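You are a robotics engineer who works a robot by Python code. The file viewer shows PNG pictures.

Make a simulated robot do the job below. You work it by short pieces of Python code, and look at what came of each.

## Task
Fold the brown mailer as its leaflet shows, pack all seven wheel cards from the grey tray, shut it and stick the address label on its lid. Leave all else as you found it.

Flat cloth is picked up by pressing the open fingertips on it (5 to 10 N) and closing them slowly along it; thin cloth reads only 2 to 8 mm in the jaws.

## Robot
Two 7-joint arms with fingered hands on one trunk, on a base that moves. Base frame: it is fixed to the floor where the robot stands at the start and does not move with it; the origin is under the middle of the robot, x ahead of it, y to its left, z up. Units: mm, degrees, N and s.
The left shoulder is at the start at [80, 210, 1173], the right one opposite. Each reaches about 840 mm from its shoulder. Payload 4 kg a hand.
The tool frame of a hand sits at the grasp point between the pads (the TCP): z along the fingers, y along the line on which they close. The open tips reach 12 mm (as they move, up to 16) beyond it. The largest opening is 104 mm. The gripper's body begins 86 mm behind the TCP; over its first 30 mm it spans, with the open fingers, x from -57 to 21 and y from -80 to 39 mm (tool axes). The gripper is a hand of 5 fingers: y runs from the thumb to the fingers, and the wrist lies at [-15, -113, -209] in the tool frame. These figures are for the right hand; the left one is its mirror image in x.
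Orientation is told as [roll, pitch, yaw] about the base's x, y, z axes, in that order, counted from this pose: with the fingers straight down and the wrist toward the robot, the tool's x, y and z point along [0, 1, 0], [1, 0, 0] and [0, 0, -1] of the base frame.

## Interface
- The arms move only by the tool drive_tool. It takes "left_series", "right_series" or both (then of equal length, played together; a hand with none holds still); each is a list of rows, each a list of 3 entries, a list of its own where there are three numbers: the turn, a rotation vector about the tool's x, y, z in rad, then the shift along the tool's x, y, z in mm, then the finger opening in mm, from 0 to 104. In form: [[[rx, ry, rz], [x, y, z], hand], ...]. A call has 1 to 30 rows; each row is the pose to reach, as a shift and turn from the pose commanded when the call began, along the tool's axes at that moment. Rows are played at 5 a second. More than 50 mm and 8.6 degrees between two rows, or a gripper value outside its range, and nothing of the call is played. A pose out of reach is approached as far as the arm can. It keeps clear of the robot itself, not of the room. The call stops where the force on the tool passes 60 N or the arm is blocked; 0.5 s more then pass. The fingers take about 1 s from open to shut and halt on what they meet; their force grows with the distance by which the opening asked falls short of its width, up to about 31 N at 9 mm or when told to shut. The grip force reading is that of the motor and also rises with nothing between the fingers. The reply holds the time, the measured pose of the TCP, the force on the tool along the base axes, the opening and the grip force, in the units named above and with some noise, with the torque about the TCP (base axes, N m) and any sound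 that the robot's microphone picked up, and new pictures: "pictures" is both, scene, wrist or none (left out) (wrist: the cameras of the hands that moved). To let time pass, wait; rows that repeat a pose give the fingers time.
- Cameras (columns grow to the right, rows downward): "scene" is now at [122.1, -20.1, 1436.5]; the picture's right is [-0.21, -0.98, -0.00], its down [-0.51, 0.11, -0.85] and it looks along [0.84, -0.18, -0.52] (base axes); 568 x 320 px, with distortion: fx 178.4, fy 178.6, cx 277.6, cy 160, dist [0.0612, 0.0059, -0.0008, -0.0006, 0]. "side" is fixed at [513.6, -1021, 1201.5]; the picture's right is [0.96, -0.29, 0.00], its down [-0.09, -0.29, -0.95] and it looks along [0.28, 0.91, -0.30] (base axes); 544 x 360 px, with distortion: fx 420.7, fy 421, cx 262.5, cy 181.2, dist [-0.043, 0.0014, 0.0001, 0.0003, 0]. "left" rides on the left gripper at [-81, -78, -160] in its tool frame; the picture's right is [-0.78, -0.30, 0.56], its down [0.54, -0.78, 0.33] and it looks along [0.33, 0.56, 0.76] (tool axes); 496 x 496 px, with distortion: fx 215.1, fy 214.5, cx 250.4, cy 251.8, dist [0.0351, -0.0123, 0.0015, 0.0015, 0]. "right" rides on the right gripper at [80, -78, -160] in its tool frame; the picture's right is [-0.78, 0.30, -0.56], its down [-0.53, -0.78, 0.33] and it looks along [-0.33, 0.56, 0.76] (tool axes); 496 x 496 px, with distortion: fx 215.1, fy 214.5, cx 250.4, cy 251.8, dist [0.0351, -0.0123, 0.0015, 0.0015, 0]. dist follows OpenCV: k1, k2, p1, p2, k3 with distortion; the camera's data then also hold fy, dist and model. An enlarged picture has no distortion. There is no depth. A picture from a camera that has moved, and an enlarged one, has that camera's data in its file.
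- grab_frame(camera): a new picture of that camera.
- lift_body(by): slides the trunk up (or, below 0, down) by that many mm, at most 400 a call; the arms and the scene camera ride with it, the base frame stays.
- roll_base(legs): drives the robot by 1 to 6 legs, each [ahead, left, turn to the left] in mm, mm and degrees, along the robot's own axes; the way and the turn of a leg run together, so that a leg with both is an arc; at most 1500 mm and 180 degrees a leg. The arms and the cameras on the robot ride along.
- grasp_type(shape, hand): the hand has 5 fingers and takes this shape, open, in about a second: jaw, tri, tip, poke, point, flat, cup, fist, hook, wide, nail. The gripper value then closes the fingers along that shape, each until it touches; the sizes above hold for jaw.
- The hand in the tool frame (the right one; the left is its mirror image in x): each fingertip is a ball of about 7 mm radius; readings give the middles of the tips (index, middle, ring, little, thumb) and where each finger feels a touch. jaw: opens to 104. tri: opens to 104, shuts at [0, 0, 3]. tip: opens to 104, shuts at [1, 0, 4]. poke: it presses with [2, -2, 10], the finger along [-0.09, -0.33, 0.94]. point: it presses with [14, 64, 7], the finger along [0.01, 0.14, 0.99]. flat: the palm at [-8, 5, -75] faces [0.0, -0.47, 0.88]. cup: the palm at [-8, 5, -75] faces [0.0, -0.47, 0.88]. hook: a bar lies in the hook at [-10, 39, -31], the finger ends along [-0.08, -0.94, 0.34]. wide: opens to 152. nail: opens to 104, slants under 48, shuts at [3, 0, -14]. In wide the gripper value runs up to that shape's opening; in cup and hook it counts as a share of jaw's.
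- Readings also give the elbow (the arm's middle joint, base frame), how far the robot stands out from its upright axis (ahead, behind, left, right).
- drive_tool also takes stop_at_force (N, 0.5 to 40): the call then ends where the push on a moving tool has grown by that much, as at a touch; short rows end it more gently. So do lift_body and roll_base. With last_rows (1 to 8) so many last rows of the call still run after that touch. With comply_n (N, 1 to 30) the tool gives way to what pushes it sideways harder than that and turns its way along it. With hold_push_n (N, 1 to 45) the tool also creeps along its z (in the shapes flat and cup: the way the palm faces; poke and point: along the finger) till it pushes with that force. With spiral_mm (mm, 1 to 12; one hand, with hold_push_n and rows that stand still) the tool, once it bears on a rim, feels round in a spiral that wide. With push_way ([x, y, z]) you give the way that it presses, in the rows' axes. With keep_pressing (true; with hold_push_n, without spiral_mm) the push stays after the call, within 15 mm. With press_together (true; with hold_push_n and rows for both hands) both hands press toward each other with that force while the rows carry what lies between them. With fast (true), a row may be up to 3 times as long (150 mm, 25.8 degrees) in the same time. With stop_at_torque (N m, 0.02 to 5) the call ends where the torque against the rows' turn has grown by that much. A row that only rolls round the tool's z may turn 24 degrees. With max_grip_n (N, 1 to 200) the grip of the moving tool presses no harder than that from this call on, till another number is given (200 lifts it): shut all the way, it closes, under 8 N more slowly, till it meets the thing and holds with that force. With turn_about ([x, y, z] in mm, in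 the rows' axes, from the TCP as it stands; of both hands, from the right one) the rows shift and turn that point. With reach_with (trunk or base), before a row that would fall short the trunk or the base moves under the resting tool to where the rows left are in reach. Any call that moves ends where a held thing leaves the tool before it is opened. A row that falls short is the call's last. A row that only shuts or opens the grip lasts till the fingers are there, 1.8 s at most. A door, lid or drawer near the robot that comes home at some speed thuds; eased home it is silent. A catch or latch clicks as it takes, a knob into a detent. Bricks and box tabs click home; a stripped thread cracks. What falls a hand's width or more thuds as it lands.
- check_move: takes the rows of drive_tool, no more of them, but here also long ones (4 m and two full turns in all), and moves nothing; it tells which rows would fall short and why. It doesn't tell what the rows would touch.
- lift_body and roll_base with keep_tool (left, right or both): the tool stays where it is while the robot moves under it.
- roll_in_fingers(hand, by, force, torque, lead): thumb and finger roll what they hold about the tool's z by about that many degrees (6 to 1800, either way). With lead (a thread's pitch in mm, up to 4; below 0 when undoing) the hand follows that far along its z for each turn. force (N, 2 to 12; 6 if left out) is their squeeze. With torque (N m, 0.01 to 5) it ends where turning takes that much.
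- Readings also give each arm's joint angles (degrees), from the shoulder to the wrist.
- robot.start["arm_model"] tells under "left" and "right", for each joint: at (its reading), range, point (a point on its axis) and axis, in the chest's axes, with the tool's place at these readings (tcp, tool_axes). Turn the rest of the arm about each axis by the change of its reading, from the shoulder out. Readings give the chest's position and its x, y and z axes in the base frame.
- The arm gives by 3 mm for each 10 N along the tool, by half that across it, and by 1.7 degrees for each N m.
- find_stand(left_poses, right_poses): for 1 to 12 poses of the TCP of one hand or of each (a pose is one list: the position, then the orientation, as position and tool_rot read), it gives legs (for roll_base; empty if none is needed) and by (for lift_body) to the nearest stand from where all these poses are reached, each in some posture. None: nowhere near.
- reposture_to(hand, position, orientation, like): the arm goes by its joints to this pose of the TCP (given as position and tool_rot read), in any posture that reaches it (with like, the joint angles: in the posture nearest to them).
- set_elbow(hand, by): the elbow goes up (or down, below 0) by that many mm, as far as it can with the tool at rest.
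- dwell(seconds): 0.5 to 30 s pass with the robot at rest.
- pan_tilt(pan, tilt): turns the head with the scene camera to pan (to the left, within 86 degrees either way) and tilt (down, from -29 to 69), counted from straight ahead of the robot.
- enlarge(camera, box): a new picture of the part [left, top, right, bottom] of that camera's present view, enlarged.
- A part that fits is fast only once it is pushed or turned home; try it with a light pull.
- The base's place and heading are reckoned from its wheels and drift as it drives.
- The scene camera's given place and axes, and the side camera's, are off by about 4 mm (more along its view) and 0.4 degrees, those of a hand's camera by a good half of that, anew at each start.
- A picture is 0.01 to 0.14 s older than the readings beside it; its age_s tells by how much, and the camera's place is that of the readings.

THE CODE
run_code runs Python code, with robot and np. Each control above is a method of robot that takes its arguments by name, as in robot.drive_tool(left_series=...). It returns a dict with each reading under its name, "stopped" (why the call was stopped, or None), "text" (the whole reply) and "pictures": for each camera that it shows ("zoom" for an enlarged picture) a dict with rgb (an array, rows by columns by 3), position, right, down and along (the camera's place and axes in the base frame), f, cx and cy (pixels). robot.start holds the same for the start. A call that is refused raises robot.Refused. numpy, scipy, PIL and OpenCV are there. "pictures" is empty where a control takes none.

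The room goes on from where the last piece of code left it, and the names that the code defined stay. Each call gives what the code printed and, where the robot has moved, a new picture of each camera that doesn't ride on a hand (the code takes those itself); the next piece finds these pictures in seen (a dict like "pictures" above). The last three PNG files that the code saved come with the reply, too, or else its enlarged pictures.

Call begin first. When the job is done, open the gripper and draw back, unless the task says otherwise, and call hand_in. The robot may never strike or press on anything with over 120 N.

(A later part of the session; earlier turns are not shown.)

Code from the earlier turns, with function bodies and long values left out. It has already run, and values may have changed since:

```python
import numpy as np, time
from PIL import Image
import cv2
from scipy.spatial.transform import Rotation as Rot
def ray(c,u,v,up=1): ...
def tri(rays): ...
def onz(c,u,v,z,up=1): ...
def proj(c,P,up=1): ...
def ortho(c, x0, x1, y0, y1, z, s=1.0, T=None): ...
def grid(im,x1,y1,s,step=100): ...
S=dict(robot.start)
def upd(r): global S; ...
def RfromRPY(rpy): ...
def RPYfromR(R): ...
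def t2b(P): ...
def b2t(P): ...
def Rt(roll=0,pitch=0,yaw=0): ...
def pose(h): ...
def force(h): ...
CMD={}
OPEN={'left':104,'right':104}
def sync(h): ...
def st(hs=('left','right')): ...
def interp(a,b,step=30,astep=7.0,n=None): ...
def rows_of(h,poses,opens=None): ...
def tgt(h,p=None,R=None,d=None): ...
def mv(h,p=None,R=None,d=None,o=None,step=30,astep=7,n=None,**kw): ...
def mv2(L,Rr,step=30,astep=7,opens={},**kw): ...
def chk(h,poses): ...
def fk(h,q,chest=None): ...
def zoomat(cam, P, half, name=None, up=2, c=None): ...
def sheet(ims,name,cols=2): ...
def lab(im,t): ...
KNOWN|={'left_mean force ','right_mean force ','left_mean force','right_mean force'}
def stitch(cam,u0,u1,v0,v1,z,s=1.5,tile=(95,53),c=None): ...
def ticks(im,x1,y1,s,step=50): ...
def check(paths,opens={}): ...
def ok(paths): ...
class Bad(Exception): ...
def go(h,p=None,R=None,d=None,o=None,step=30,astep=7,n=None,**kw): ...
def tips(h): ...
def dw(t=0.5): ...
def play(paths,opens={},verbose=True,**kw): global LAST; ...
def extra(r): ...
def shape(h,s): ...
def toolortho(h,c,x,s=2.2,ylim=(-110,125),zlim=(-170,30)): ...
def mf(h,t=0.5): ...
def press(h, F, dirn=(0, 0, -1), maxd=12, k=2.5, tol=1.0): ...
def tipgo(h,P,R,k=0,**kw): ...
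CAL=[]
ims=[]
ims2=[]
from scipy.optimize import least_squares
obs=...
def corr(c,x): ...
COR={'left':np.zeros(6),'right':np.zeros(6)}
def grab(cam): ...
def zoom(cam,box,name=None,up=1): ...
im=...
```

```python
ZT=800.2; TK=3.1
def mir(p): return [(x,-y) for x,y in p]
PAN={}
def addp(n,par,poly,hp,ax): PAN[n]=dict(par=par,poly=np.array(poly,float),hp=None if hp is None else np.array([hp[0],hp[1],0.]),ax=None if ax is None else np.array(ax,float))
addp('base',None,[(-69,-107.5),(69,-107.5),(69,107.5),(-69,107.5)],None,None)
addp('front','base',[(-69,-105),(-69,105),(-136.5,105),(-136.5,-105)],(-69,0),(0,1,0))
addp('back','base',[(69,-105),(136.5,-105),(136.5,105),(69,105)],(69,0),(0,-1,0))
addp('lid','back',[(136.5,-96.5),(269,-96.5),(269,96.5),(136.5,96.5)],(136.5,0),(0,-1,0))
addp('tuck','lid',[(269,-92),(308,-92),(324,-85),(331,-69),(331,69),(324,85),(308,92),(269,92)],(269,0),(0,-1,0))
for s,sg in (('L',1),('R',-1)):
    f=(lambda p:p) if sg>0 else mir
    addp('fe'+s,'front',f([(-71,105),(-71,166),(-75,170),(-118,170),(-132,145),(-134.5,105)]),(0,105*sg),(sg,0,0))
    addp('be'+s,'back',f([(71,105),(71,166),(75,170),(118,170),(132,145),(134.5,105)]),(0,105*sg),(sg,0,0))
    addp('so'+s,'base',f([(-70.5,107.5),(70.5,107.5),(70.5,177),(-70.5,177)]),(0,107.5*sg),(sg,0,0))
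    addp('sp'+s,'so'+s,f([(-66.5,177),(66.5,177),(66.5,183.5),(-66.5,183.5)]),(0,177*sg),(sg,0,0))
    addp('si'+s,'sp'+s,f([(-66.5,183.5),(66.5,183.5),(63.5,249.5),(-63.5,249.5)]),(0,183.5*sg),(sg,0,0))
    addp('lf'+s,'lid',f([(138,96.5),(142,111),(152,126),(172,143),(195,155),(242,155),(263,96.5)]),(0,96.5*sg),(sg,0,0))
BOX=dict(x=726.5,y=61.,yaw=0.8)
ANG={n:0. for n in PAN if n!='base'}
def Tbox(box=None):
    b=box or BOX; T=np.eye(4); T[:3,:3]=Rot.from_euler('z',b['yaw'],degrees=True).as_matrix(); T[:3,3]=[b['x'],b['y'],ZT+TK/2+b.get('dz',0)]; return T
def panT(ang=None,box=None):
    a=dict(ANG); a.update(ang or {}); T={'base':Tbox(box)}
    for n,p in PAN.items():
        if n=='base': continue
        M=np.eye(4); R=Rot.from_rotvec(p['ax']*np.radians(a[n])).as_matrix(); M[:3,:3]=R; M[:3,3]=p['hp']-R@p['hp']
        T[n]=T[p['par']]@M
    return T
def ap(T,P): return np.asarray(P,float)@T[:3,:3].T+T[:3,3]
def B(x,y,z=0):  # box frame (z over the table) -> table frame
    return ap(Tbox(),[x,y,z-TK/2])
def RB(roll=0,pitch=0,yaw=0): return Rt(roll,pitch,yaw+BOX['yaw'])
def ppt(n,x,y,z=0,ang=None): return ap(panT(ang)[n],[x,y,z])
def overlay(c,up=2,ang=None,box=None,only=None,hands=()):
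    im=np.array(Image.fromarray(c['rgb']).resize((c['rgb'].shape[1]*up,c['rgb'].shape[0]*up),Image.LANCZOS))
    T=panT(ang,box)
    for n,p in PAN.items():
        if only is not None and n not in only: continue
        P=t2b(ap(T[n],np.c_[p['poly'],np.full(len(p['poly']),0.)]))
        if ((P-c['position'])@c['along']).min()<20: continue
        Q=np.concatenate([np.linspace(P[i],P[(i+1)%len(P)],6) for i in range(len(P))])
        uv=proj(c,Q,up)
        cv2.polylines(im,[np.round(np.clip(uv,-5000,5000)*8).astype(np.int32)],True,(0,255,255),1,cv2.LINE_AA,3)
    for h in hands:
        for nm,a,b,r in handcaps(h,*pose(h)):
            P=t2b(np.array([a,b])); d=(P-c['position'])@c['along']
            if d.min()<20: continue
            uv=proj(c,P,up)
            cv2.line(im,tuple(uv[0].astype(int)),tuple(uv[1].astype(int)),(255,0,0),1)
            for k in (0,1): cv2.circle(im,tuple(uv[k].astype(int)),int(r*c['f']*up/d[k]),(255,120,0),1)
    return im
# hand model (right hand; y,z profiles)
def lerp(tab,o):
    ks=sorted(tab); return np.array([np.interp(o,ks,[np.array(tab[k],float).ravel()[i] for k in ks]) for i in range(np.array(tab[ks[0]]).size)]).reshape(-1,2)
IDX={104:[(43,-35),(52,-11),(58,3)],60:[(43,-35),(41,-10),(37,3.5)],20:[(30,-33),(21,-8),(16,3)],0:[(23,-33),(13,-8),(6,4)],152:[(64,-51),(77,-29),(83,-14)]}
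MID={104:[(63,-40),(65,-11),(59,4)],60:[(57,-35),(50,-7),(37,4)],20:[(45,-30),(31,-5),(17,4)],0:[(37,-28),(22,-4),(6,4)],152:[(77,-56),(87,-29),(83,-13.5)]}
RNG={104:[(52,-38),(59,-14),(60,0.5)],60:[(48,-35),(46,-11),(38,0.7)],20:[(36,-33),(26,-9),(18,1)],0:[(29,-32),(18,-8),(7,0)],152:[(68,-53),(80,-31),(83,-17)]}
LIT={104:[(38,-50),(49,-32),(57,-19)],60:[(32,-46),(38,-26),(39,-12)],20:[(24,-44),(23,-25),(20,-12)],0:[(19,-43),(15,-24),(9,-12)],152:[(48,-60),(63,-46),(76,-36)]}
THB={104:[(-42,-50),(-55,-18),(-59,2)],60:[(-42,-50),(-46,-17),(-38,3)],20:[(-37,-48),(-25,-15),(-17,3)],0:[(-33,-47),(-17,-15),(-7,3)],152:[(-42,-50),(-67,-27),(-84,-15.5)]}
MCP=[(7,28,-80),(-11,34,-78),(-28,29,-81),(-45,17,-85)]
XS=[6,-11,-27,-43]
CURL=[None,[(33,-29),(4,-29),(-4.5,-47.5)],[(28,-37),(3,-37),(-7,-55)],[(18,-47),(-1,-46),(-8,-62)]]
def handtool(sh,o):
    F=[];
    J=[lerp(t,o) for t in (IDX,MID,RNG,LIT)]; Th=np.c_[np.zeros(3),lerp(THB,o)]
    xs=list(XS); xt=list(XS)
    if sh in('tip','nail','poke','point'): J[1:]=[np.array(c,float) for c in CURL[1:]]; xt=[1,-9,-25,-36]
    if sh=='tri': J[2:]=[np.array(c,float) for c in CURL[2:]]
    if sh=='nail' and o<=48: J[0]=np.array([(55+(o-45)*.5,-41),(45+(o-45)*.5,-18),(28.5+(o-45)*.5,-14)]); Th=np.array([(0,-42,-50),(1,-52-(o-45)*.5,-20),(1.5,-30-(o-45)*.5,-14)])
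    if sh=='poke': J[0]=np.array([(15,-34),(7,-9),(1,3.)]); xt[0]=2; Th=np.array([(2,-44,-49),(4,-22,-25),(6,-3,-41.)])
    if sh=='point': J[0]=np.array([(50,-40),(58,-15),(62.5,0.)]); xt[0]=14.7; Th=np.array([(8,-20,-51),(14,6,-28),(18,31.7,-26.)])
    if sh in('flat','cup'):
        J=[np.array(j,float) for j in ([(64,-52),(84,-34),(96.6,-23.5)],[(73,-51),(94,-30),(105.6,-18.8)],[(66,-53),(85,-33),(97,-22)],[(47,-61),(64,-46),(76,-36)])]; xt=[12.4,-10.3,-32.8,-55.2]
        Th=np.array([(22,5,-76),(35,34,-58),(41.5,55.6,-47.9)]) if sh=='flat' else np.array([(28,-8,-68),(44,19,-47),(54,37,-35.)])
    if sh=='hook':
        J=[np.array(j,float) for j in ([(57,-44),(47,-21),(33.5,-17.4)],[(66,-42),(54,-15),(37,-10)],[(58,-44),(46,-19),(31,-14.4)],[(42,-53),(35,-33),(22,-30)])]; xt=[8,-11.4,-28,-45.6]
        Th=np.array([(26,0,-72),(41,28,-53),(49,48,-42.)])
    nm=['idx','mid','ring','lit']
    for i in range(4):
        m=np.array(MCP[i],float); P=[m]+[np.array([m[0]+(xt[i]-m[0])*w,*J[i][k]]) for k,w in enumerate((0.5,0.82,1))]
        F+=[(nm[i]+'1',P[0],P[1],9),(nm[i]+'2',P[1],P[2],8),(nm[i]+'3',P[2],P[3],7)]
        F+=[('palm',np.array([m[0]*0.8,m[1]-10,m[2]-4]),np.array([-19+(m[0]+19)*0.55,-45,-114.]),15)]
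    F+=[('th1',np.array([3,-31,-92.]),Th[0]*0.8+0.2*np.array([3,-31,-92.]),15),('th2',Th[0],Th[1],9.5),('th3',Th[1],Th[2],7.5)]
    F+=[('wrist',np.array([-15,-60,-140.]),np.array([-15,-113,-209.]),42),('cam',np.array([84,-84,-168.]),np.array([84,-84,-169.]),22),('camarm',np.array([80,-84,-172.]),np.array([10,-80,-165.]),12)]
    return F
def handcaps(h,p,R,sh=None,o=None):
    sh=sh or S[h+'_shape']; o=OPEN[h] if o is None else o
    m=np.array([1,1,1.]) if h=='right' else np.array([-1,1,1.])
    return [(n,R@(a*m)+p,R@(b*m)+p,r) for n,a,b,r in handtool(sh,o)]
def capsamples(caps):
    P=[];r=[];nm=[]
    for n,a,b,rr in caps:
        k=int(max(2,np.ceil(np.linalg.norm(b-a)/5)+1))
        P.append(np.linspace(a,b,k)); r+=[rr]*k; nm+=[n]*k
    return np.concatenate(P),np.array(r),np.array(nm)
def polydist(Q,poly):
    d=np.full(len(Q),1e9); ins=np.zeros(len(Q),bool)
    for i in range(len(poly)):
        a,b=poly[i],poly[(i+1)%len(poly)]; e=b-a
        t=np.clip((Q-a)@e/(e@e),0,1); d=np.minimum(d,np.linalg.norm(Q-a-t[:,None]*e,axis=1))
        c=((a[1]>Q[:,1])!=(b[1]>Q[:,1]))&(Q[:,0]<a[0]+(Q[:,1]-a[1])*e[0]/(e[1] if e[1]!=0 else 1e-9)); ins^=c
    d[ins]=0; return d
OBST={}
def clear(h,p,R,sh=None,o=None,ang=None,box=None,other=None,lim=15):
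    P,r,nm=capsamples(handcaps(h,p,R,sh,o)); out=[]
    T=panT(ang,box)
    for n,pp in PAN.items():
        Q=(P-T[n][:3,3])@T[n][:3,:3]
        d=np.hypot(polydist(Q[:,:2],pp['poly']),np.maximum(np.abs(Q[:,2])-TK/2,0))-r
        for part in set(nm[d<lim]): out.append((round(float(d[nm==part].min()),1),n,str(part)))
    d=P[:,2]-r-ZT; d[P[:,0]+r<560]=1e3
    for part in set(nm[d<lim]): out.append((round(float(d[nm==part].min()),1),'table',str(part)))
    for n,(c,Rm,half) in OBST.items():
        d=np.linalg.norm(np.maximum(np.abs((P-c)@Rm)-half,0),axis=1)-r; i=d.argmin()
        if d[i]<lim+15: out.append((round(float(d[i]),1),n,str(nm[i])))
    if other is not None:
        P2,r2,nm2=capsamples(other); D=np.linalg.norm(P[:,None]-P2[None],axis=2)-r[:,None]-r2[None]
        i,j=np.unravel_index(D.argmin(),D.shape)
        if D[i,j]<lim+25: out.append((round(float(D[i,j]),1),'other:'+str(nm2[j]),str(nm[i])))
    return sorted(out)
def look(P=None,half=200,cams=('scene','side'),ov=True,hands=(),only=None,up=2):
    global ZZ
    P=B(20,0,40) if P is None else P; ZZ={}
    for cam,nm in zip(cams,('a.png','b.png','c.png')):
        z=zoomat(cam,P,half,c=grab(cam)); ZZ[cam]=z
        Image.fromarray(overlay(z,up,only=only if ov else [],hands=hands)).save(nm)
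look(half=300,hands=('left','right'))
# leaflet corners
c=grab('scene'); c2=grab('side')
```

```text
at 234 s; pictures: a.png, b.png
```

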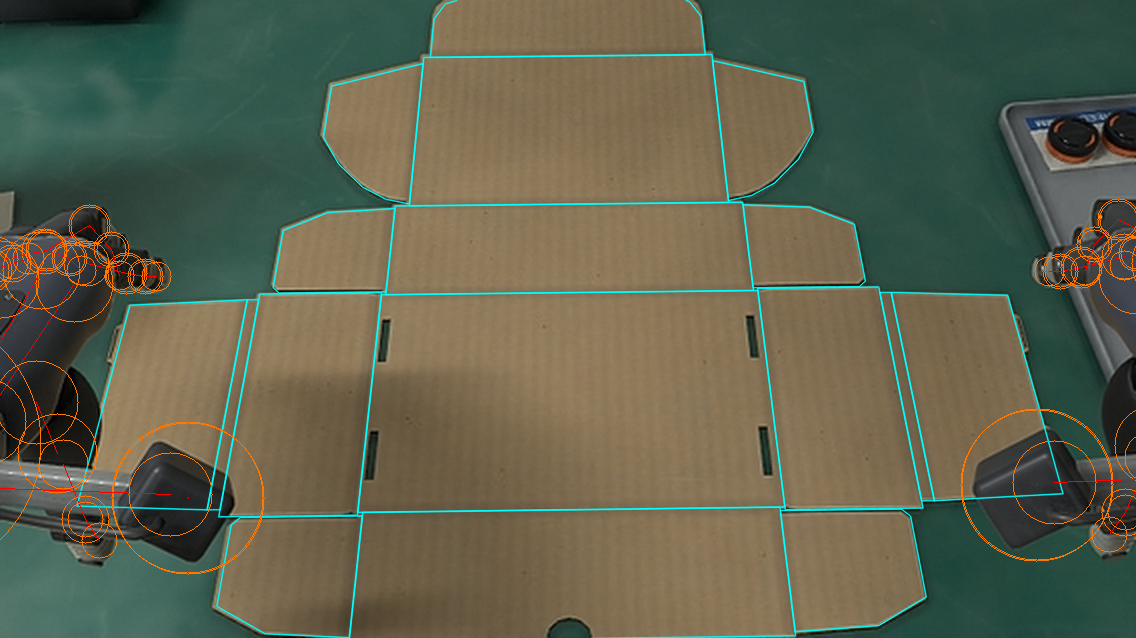

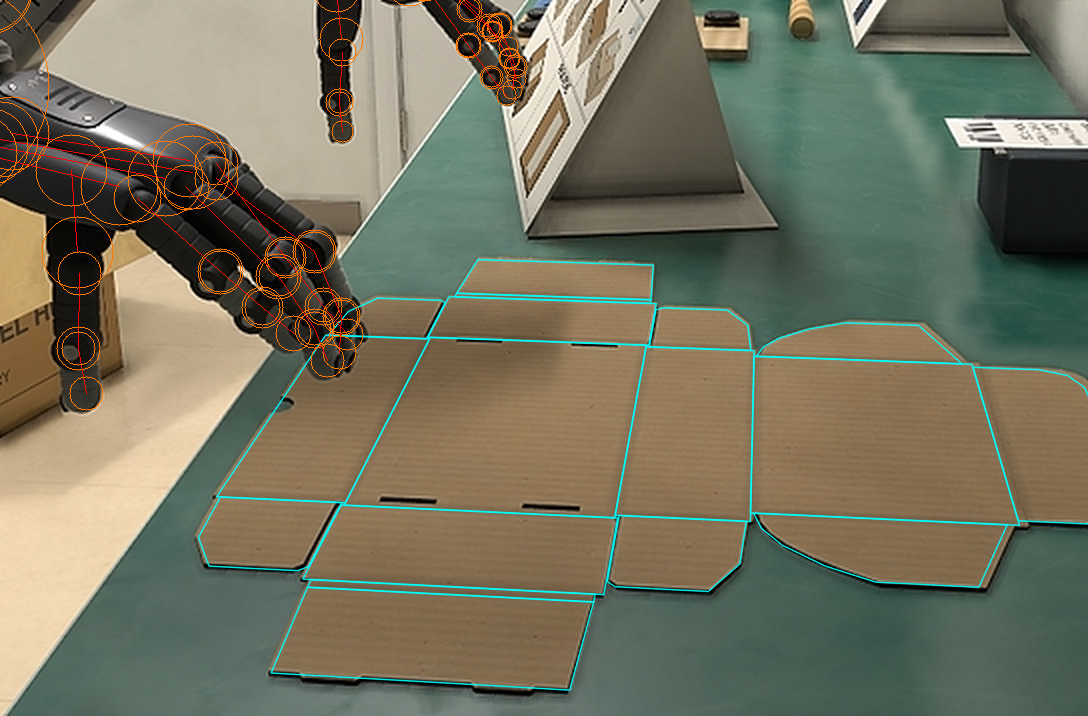

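```python
z1=zoom('scene',[100,100,260,190],'a.png',2)
z2=zoom('side',[215,80,425,215],'b.png',2)
```

```text
at 236 s; pictures: a.png, b.png
```

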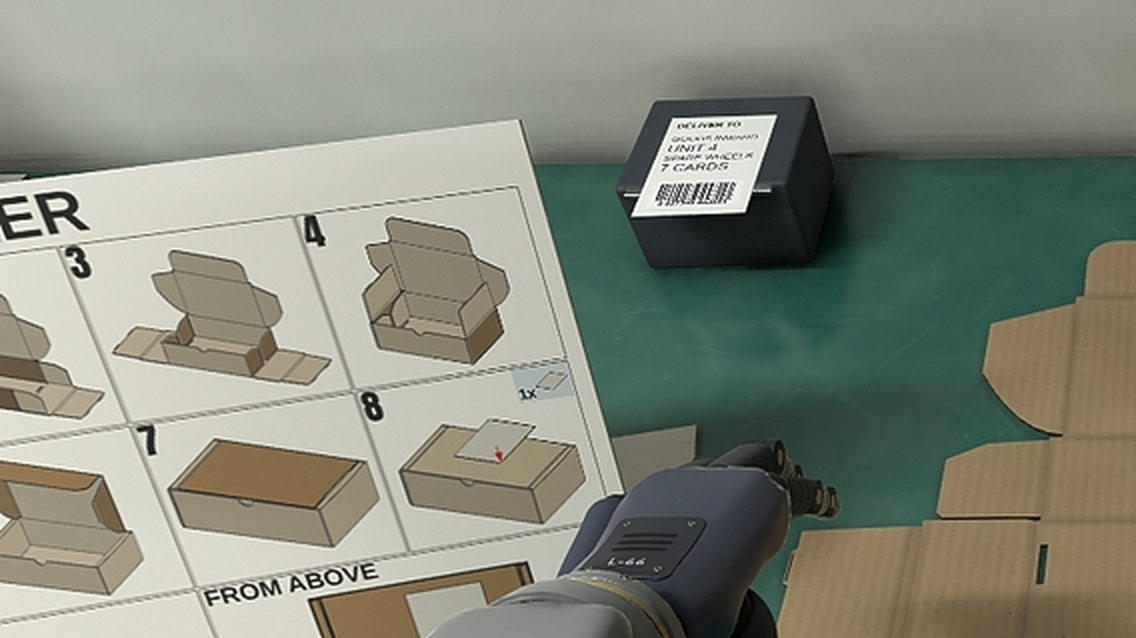

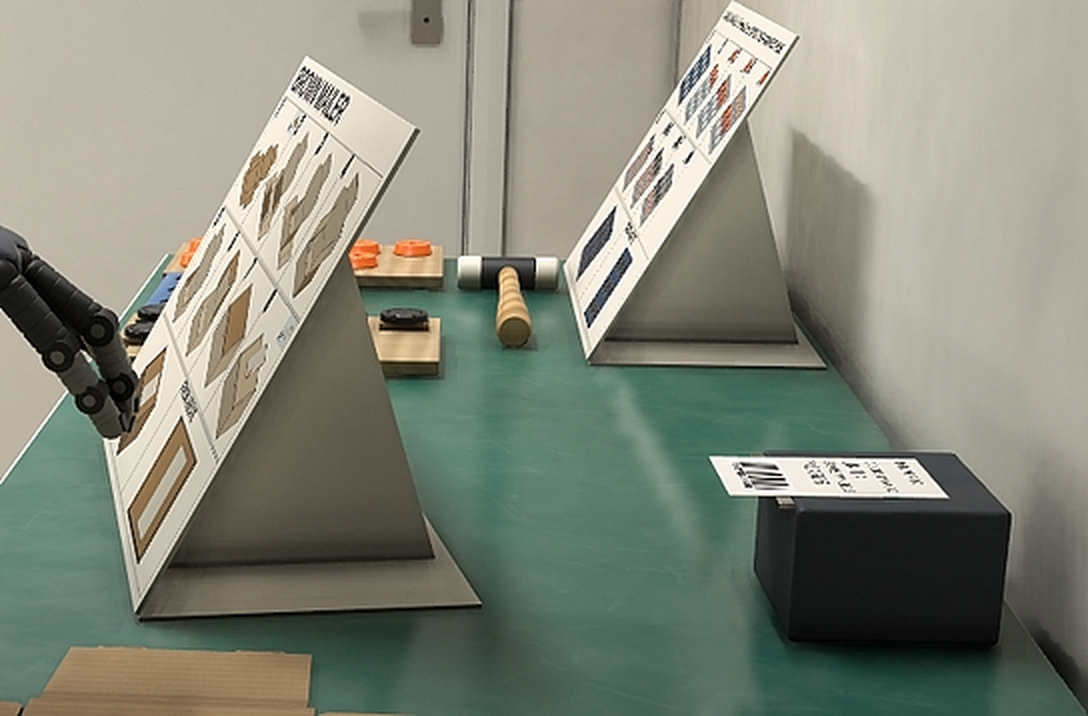

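```python
def T2(c1,a,c2,b,up=2):
    p,e=tri([ray(c1,*a,up),ray(c2,*b,up)]); return b2t(p),e
for n,a,b in [('leaf TR',(520,120),(417,128)),('plate FR',(697,425),(481,603)),('lab NR',(745,213),(729,495)),('lab NL',(632,217),(709,457)),('lab FR',(776,114),(949,498)),('lab FL',(673,116),(916,458)),('disp FR',(813,97),(1010,512))]:
    print(n,*T2(z1,a,z2,b))
BR=b2t(onz(z2,137,615,801,2)); print('BR',BR); BL=b2t(onz(z2,105,440,801,2)); print(BL)
TRc=T2(z1,(520,120),z2,(417,128))[0]
TL=b2t(onz(z2,304,56,TRc[2],2)); print(TL)
ex=(TL-TRc)/np.linalg.norm(TL-TRc); ey=(TRc-BR); L=np.linalg.norm(ey); ey/=L; ez=np.cross(ex,ey); ez/=np.linalg.norm(ez); ex=np.cross(ey,ez)
OBST['leaflet']=((TRc+BR)/2+ex*210,np.stack([ex,ey,ez],1),np.array([210,L/2,4.]))
OBST['tray']=(np.array([780,-335,812.]),Rot.from_euler('z',5,degrees=True).as_matrix(),np.array([172,110,13.]))
OBST['wall']=(np.array([1175,0,1000.]),np.eye(3),np.array([20,1500,1000.]))
OBST['disp']=(np.array([1085,375,835.]),np.eye(3),np.array([60,55,37.]))
```

```text
leaf TR [ 833.6  392.4 1064.8] [0.8 0.8]
plate FR [873.9 400.6 802.5] [1. 1.]
lab NR [1003.2  381.9  874.2] [1.1 1.1]
lab NL [999.4 457.5 874.1] [1.3 1.3]
lab FR [1118.4  388.2  874.4] [0.8 0.8]
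lab FL [1114.4  462.9  875.5] [0.9 0.9]
disp FR [1144.6  367.2  872.9] [1.9 1.9]
BR [686.1 367.7 801. ]
[603.9 733.9 801. ]
[ 739.2  810.2 1064.8]
at 236 s; pictures: none, as the robot has not moved
```

```python
def tipoff(h,sh,o=104,part='idx3'):
    for n,a,b,r in handtool(sh,o):
        if n==part: return b*(np.array([1,1,1.]) if h=='right' else np.array([-1,1,1.]))
def PT(h,sh,P,R,o=104,part='idx3'):
    return (np.array(P,float)-R@tipoff(h,sh,o,part),R)
Lh=PT('left','point',B(35,55,10.1),RB(0,5,-50))
print(Lh[0],clear('left',*Lh,'point',ang={'front':130}))
print(check({'left':[(Lh[0]+[0,0,80],Lh[1]),Lh]}))
oc=handcaps('left',*Lh,'point')
for th in (0,45,90,130):
    P=ppt('front',-69-(70 if th<50 else 50),-55,9 if th==0 else -8,{'front':th})
    Rh=PT('right','jaw',P,RB(0,-35,0),60,'th3')
    print(th,Rh[0],clear('right',*Rh,'jaw',60,ang={'front':th},other=oc)); print(check({'right':[Rh]})[:200])
```

```text
[731.2 173.2 815.7] [(-0.0, 'base', 'idx3'), (3.1, 'table', 'idx3'), (10.9, 'front', 'th2'), (12.2, 'feL', 'th2'), (14.3, 'base', 'idx2')]
every row is in reach
left fingertips at the last pose, as now bent (base frame): [[753.0, -180.0, 807.0], [770.0, -175.0, 806.0], [786.0, -171.0, 810.0], [800.0, -164.0, 829.0], [722.0, -68.0, 819.0]]
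0 [617.7   4.5 835. ] [(0.4, 'front', 'th3'), (3.0, 'table', 'th3'), (12.8, 'table', 'th2')]
every row is in reach
right fingertips at the last pose, as now bent (base frame): [[619.0, -249.0, 867.0], [613.0, -265.0, 866.0], [605.0, -279.0, 869.0], [587.0, -287.0, 882.0], [527.0, -218.0, 800.
45 [632.5   4.7 869.8] [(-0.6, 'front', 'th3')]
every row is in reach
right fingertips at the last pose, as now bent (base frame): [[633.0, -254.0, 902.0], [627.0, -270.0, 901.0], [619.0, -284.0, 904.0], [601.0, -293.0, 917.0], [540.0, -223.0, 835.
90 [679.7   5.3 876. ] [(-1.1, 'front', 'th3'), (15.0, 'front', 'th2')]
every row is in reach
right fingertips at the last pose, as now bent (base frame): [[677.0, -272.0, 908.0], [671.0, -288.0, 907.0], [663.0, -302.0, 911.0], [645.0, -311.0, 923.0], [584.0, -241.0, 841.
130 [713.7   5.8 869.4] [(-1.0, 'front', 'th3')]
every row is in reach
right fingertips at the last pose, as now bent (base frame): [[708.0, -284.0, 901.0], [702.0, -300.0, 901.0], [694.0, -314.0, 904.0], [676.0, -323.0, 916.0], [616.0, -254.0, 835.
at 239 s; pictures: scene, side
```

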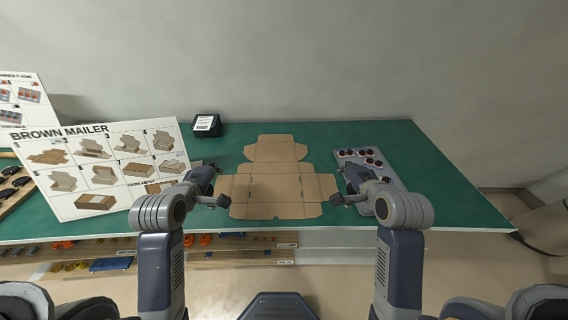

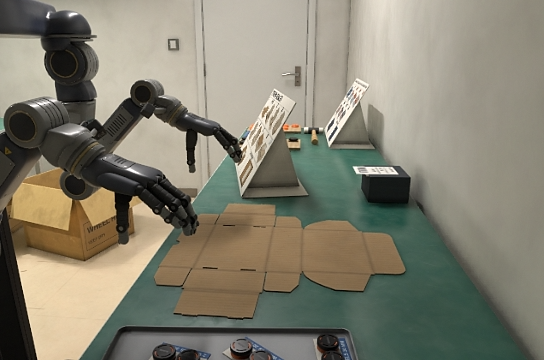

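```python
shape('left','point')
go('left',Lh[0]+[0,0,80],Lh[1])
go('left',Lh[0]+[0,0,8],Lh[1])
go('left',Lh[0]+[0,0,-5],step=2,stop_at_force=2)
press('left',14)
print(S.get('left_touch'),tips('left')[0])
Rh=PT('right','jaw',B(-136.5-13,-55,11),RB(0,-35,0),60,'th3')
go('right',Rh[0]+[0,0,50],Rh[1],o=60)
go('right',Rh[0]+[0,0,6],Rh[1])
go('right',Rh[0]+[0,0,-8],step=1.5,stop_at_force=1.5)
press('right',3,tol=0.7)
st(); print(S.get('right_touch'),tips('right')[4],S['right_fingertips'][4])
look(tips('right')[4],50,cams=('side','right','left'),ov=False)
```

```text
stopped in row 6 (left hand) : the force on the tool changed by as much as was asked; the commanded p
  press left 13.2 N after 10.6 mm
[[-15.2, 67.7, 5.6], None, None, None, None] [762.9 116.  808.8]
     left_touch ['idx']
     left_touch ['idx']
     left_touch ['idx']
     right_touch ['thumb']
     stopped in row 8 (right hand) : the force on the tool changed by as much as was asked; the commanded p
  press right 2.6 N after 0.9 mm
L p [733.5 173.1 812.2] rpy [ -0.1   3.  -49. ] F [-0.6  0.2  4. ] w 0.3 gf 0.0 point q [  8  27 -11  85  29 -87 -41] elb [405. 279. 898.]
R p [608.9   3.5 833.4] rpy [ -0.1 -35.1   0.8] F [-1.2 -0.2  2.7] w 60.1 gf 0.0 jaw q [ -2 -25 -35 113 -71 -38  62] elb [ 143. -178.  912.]
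[None, None, None, None, [2.9, -41.0, 12.6]] [581.1   2.3 810.2] [-0.8, -36.1, 3.0]
at 260 s; pictures: scene, side, a.png, b.png, c.png
```

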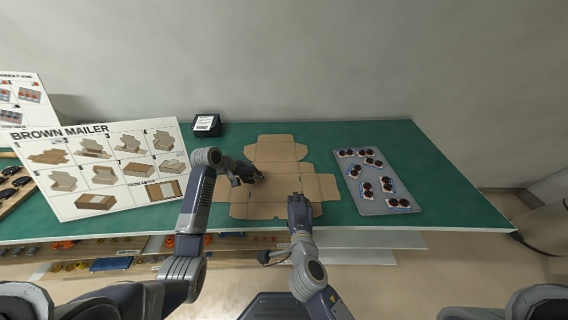

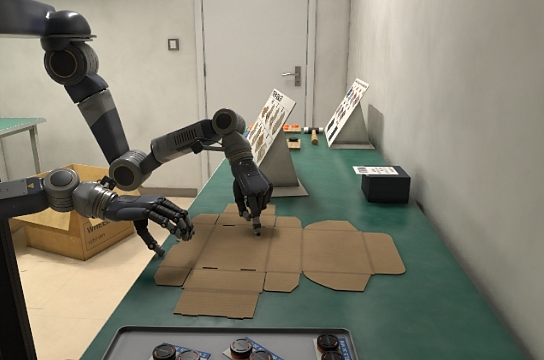

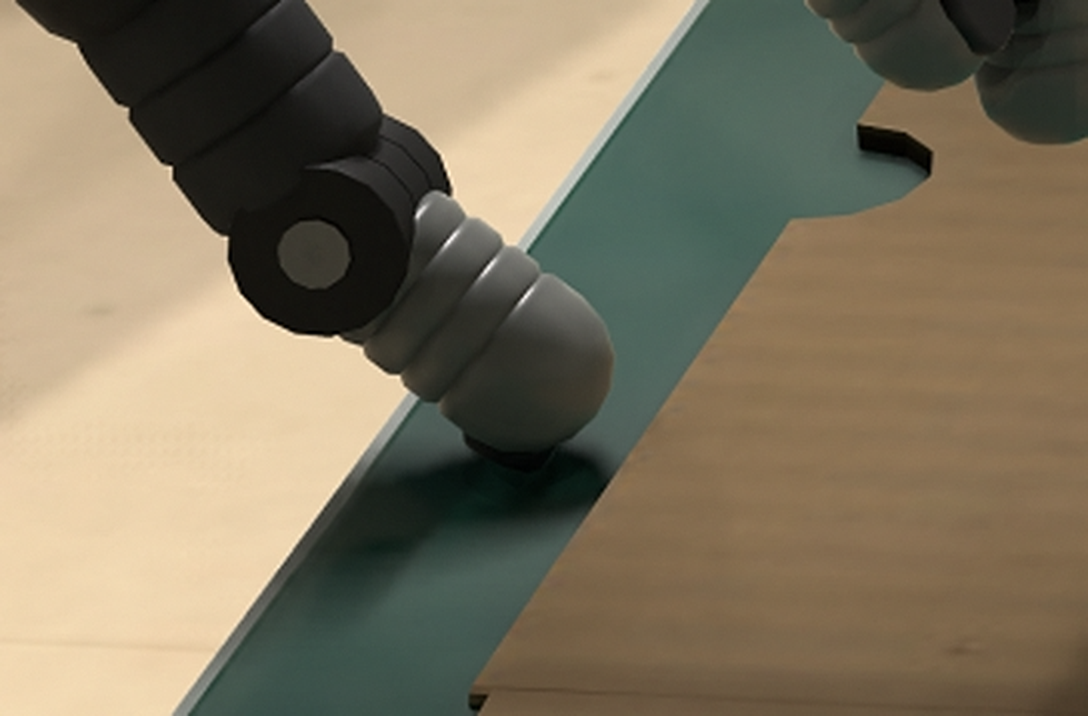

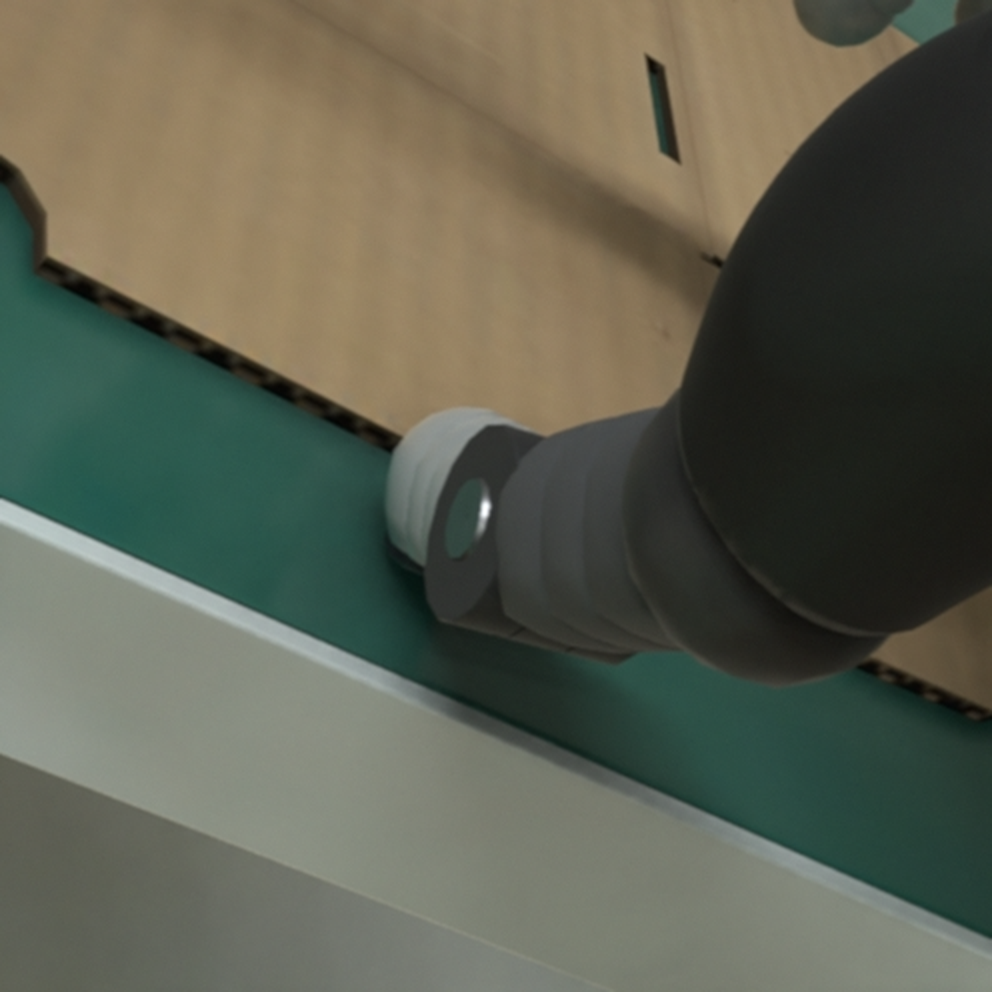

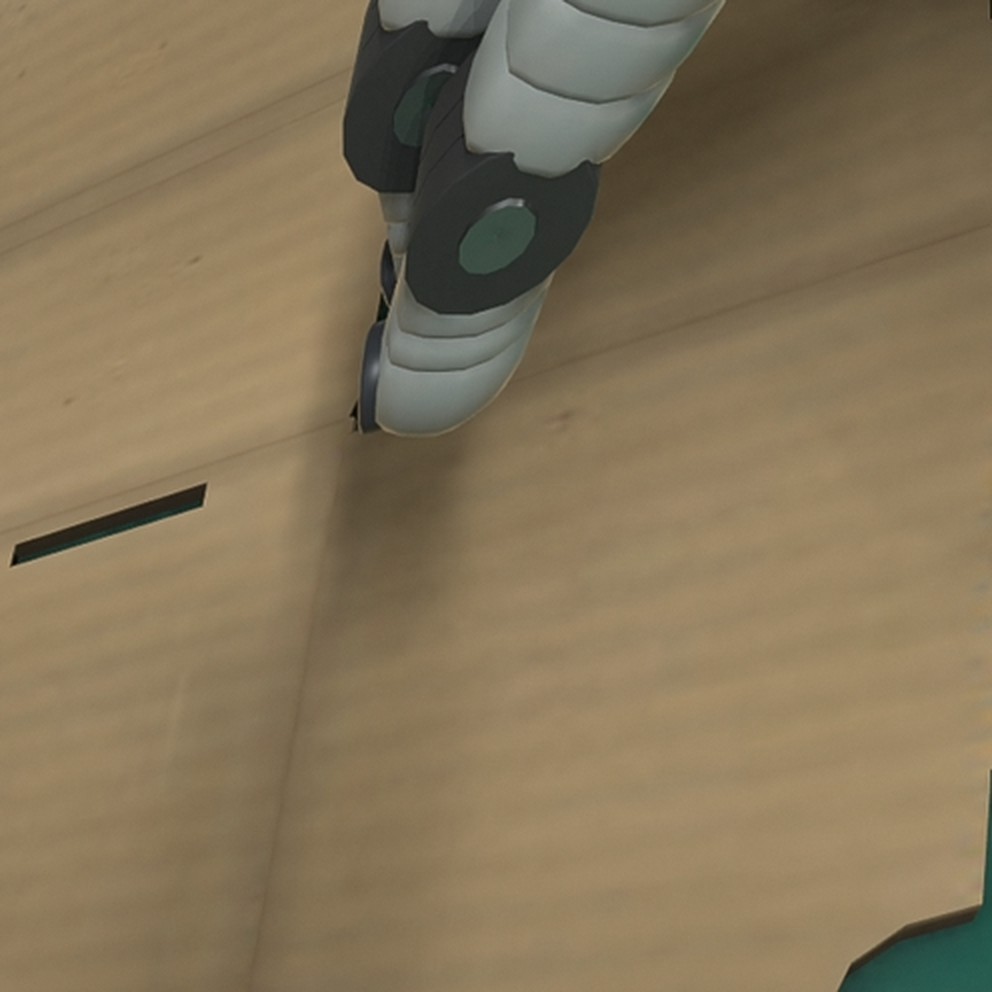

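```python
def hold(h,F,n=8,way=(0,0,-1)):
    w=CMD[h][1].T@np.array(way,float)
    r=play({h:[CMD[h]]*n},hold_push_n=F,keep_pressing=True,push_way=[float(x) for x in w])
    print('  hold',h,force(h),tips(h)[0]); return r
hold('left',15)
for i in range(7):
    mv('right',d=[2,0,0],n=2,verbose=False)
    print(tips('right')[4],force('right'),force('left'),S.get('right_touch'))
look(tips('right')[4],50,cams=('side',),ov=False)
```

```text
left_still pressing with : 15
     left_touch ['idx']
     right_touch ['thumb']
  hold left [-2.1  4.3 14.6] [764.9 114.  809.6]
[579.5   2.6 809.1] [-0.5 -0.7  4. ] [-2.5  3.5 14.5] [None, None, None, None, [4.0, -43.6, 11.9]]
[579.3   2.8 808.5] [-1.9 -0.7  5.3] [-1.5  1.8 15.5] [None, None, None, None, [3.5, -43.1, 10.6]]
[581.7   3.6 809.9] [-2.1  0.5  4.8] [-0.9  0.7 13.9] [None, None, None, None, [3.6, -43.1, 10.9]]
[586.2   4.4 809.9] [-1.6 -0.5  2.5] [-1.3  1.5 14.8] [None, None, None, None, [4.3, -41.7, 10.6]]
[587.7   3.3 808.7] [-0.7  0.4  2.3] [-1.1  1.6 13.8] [None, None, None, None, [4.4, -42.1, 11.4]]
[588.4   4.5 809.9] [-1.4  0.6  2.3] [-0.7  1.3 15.5] [None, None, None, None, [2.1, -41.5, 10.8]]
[590.7   3.7 810.4] [-4.   0.3  4.2] [-0.5  0.8 13.8] [None, None, None, None, [0.7, -41.4, 10.5]]
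at 268 s; pictures: scene, side, a.png
```

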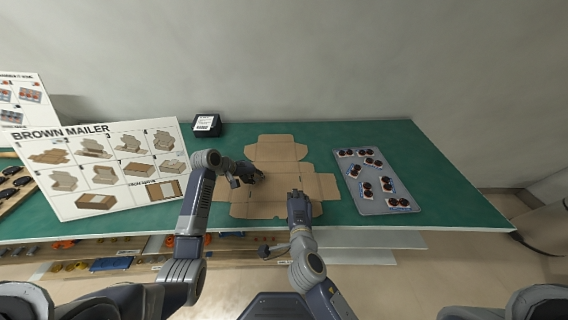

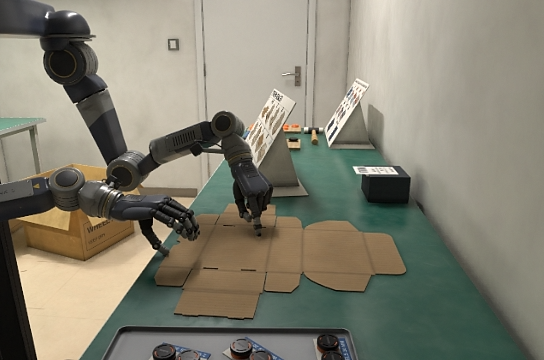

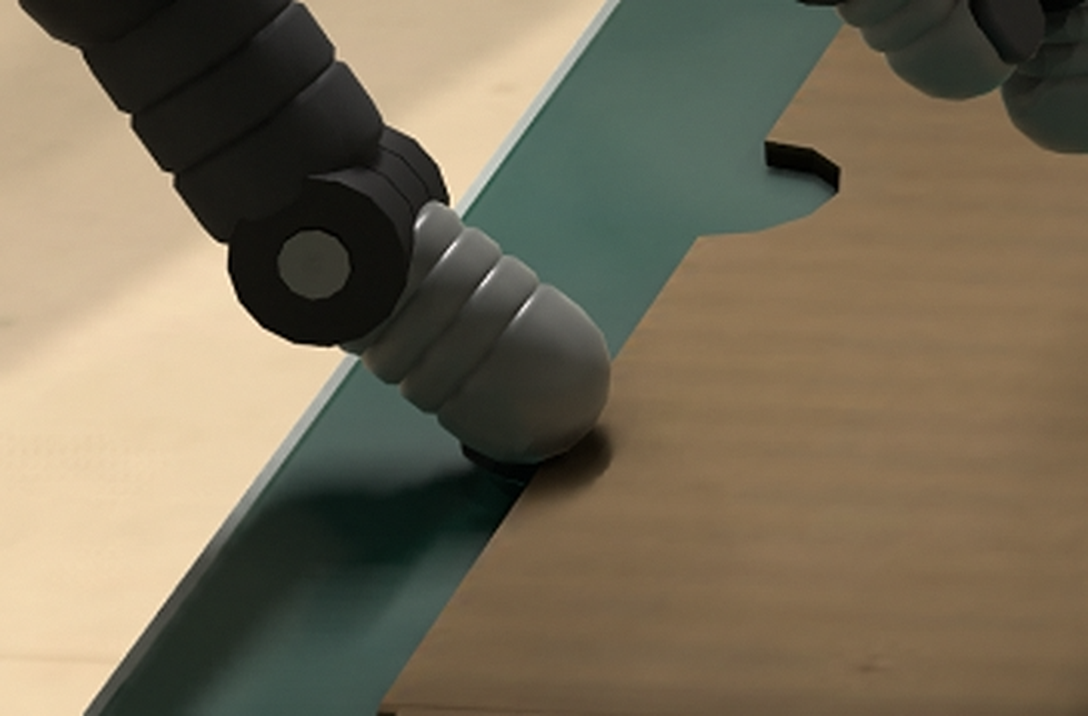

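```python
mv('right',d=[1.5,0,0],n=2,verbose=False)
print(tips('right')[4],force('right'),force('left'),S.get('right_touch'))
ims=[]
for i in range(4):
    mv('right',d=[0.4+0.3*i,0,3.5],n=3,verbose=False)
    print(tips('right')[4],force('right'),force('left'),S.get('right_touch'))
    ims.append(zoomat('side',tips('right')[4]+[20,0,0],70)['rgb'])
sheet(ims,'a.png')
```

```text
[590.7   3.2 810.7] [-6.2 -0.4  4.9] [ 0.6  0.5 14.4] [None, None, None, None, [-0.9, -41.0, 10.2]]
[591.5   3.3 810.7] [-4.1 -1.5  0.1] [-0.7  1.  14.7] [None, None, None, None, [-3.2, -42.0, 10.9]]
[592.5   2.  813.1] [-3.3 -0.7 -0.5] [ 0.8 -1.1 14. ] [None, None, None, None, [-6.2, -42.2, 11.8]]
[596.1   3.4 819.9] [ 0.5 -0.6 -0.7] [ 1.2 -0.  13.6] None
[596.5   3.8 821.8] [-0.6  0.8  0. ] [ 0.4 -0.7 14.6] None
at 273 s; pictures: scene, side, a.png
```

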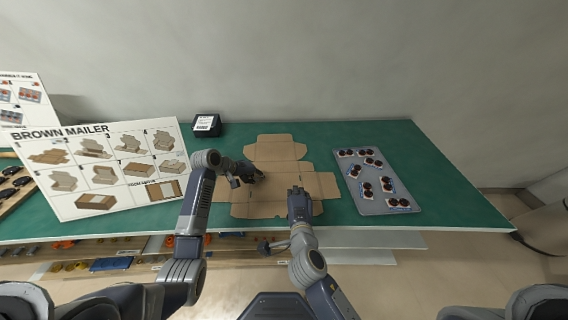

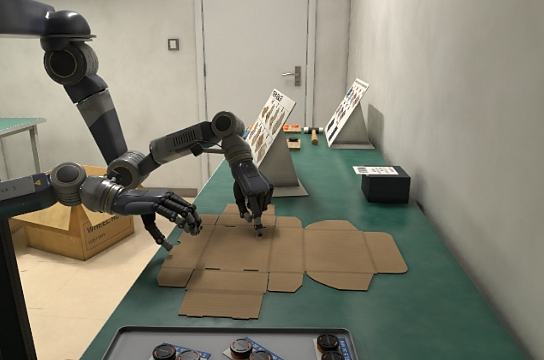

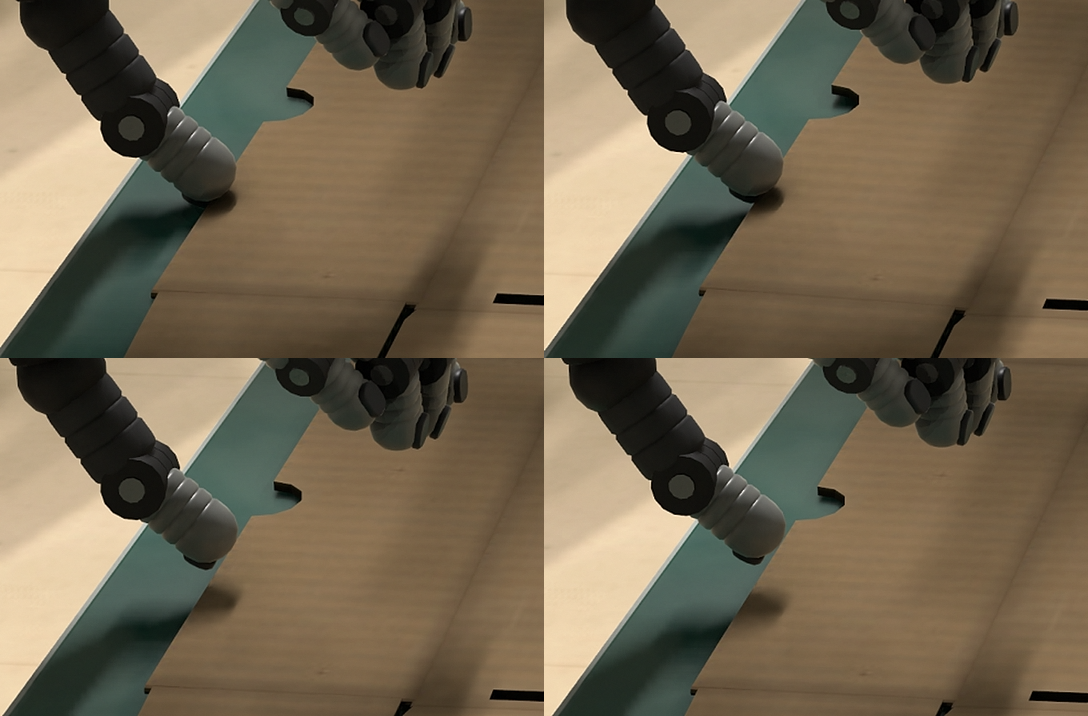

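```python
def brown(im):
    im=im.astype(float); return (im[...,0]-im[...,1])/(im.sum(-1)+30)*3
def outline_pts(panels,ang=None,box=None,step=8):
    T=panT(ang,box); P=[];N=[];ID=[]
    for n in panels:
        poly=PAN[n]['poly']; cen=poly.mean(0)
        for i in range(len(poly)):
            a,b=poly[i],poly[(i+1)%len(poly)]; L=np.linalg.norm(b-a)
            if L<12: continue
            nn=np.array([(b-a)[1],-(b-a)[0]])/L
            if nn@((a+b)/2-cen)<0: nn=-nn
            for s in np.arange(5,L-4,step):
                q=a+(b-a)*s/L
                if any(polydist((q+nn*7)[None],PAN[m]['poly'])[0]<3 for m in PAN): continue
                ID.append((n,q,nn))
    return ID
def autofit(cams,panels,free=('x','y','yaw'),rng=8,iters=3,verbose=True):
    ID=outline_pts(panels)
    x=np.array([BOX[k] if k in BOX else ANG[k] for k in free],float)
    def unpack(x):
        b=dict(BOX);a=dict(ANG)
        for k,v in zip(free,x): (b if k in b else a)[k]=v
        return a,b
    def pts(x,off=0,idx=None):
        a,b=unpack(x); T=panT(a,b)
        return t2b(np.array([ap(T[n],[*(q+nn*off),TK/2]) for n,q,nn in ID]))
    for it in range(iters):
        M=[]
        for c in cams:
            Bm=cv2.GaussianBlur(brown(c['rgb']).astype(np.float32),(0,0),0.7)
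            p0=proj(c,pts(x)); p1=proj(c,pts(x,1.0)); d=p1-p0
            offs=np.arange(-rng-3,rng+3.01,0.25)
            U=(p0[:,None,:]+d[:,None,:]*offs[None,:,None]).astype(np.float32)
            V=cv2.remap(Bm,U[...,0],U[...,1],cv2.INTER_LINEAR)
            m=[]
            for i in range(len(ID)):
                v=V[i]; cr=np.where((v[:-1]>0.03)&(v[1:]<=0.03))[0]
                cr=[j for j in cr if 12<=j<len(v)-12 and v[j-11]>0.12 and v[j+11]<-0.15]
                if cr:
                    j=min(cr,key=lambda j:abs(offs[j])); m.append((i,U[i,j],d[i]))
            M.append(m)
        def res(x):
            P=pts(x); r=[]
            for c,m in zip(cams,M):
                if not m: continue
                uv=proj(c,P[[i for i,_,_ in m]])
                r+=[((u-uu)@d)/(d@d) for u,(i,uu,d) in zip(uv,m)]
            return np.array(r)
        s=least_squares(res,x,loss='soft_l1',f_scale=0.7); x=s.x; rng=max(4,rng*0.6)
    a,b=unpack(x); BOX.update(b); ANG.update(a)
    if verbose: print('fit',{k:round(float(v),1) for k,v in zip(free,x)},'n',len(s.fun),'med %.2f'%np.median(np.abs(s.fun)))
FLAT=[n for n in PAN if n!='base']
go('right',d=[-15,0,40])
z=zoomat('scene',B(60,0,0),330,c=grab('scene'))
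autofit([z],FLAT,rng=12)
shape('right','wide')
Rh=PT('right','wide',B(-136.5-13,22,8),RB(0,-38,0),152,'th3')
print(clear('right',*Rh,other=handcaps('left',*pose('left'))))
for th in (45,90,130):
    P=ppt('front',-69-(70 if th<50 else 50),22,9 if th==0 else -8,{'front':th})
    Q=PT('right','wide',P,RB(0,-38,0),152,'th3')
    print(th,Q[0],clear('right',*Q,ang={'front':th},other=handcaps('left',*pose('left'))))
print(check({'right':[Rh]}))
```

```text
left_still pressing with : 15
     left_touch ['idx']
fit {'x': 729.9, 'y': 59.7, 'yaw': 1.9} n 148 med 0.48
     left_still pressing with : 15
     left_touch ['idx']
[(0.5, 'table', 'th3'), (6.4, 'front', 'th3')]
45 [680.8  80.1 885.1] [(-2.3, 'front', 'th3'), (5.2, 'front', 'th2')]
90 [727.9  81.7 891.3] [(-7.5, 'front', 'th2'), (-6.1, 'front', 'th3'), (21.5, 'other:cam', 'cam')]
130 [761.9  82.8 884.7] [(-8.4, 'other:cam', 'cam'), (-1.1, 'front', 'th3'), (4.7, 'front', 'th2')]
every row is in reach
right fingertips at the last pose, as now bent (base frame): [[690.0, -195.0, 909.0], [684.0, -211.0, 906.0], [676.0, -227.0, 908.0], [655.0, -237.0, 916.0], [566.0, -156.0, 808.0]]
at 275 s; pictures: scene, side, 437_zoom.png
```

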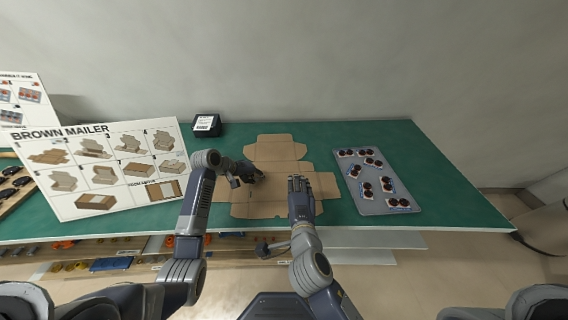

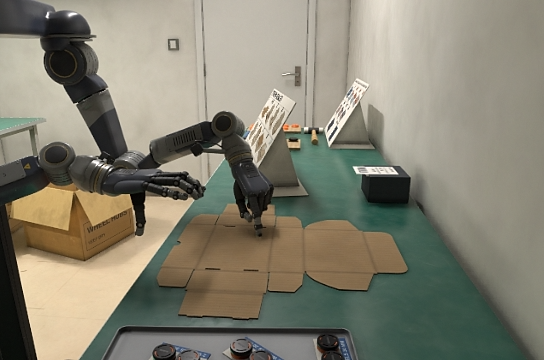

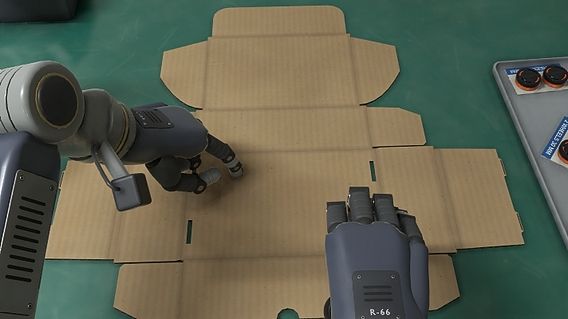

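```python
KNOWN|={'left_still pressing with ','right_still pressing with ','left_still pressing with','right_still pressing with'}
hold('left',22)
Rh=PT('right','wide',B(-136.5-12,-24,8),RB(0,-38,0),152,'th3')
go('right',Rh[0]+[0,0,30],Rh[1])
go('right',Rh[0]+[0,0,5],Rh[1])
go('right',Rh[0]+[0,0,-8],step=1.5,stop_at_force=1.5)
print(tips('right')[4],mf('right'),S.get('right_touch'),S['right_fingertips'][4])
mv('right',d=[0,0,0.4],n=1,verbose=False)
for i in range(8):
    mv('right',d=[1.5,0,0],n=1,verbose=False)
    f=mf('right'); print(tips('right')[4],f,force('left'),S.get('right_touch'))
    if f[0]<-4.5: break
look(tips('right')[4],50,cams=('side',),ov=False)
```

```text
left_touch ['idx']
  hold left [-2.3  2.5 22.1] [766.5 112.9 805.4]
     left_touch ['idx']
     left_touch ['idx']
     left_touch ['idx']
     right_touch ['thumb']
     stopped in row 7 (right hand) : the force on the tool changed by as much as was asked; the commanded p
[583.5  31.8 806.1] [-0.1  0.4  2. ] [None, None, None, None, [0.3, -87.4, -10.0]] [1.0, -84.9, -15.2]
[583.2  30.1 807.1] [-0.1 -0.4  1.6] [-1.8  1.  22.5] [None, None, None, None, [-0.7, -87.7, -10.8]]
[584.8  29.9 807.6] [ 0.1 -0.1  0.8] [-2.   0.7 22.2] [None, None, None, None, [0.2, -87.3, -10.5]]
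[587.6  31.1 806.5] [-0.7  0.1  0.9] [-1.5  1.8 21.9] [None, None, None, None, [-0.3, -86.0, -9.1]]
[588.1  32.7 806.5] [-0.6  0.4  0.5] [-0.2  1.7 22.1] [None, None, None, None, [0.3, -84.3, -10.3]]
[589.1  31.6 806.8] [-1.6 -0.4  0.1] [-0.9  1.9 22.3] [None, None, None, None, [-0.1, -83.4, -8.9]]
[591.9  31.  808.5] [-2.3 -0.3  1. ] [-0.9  0.9 22.4] [None, None, None, None, [0.1, -83.5, -9.1]]
[591.6  30.5 809. ] [-3.   0.   1.9] [-1.3  1.5 20.5] [None, None, None, None, [-0.3, -85.0, -10.9]]
[595.4  29.3 808.6] [-2.2  0.2  2.7] [-0.3  1.2 21.4] [None, None, None, None, [0.2, -87.6, -10.0]]
at 291 s; pictures: scene, side, a.png
```

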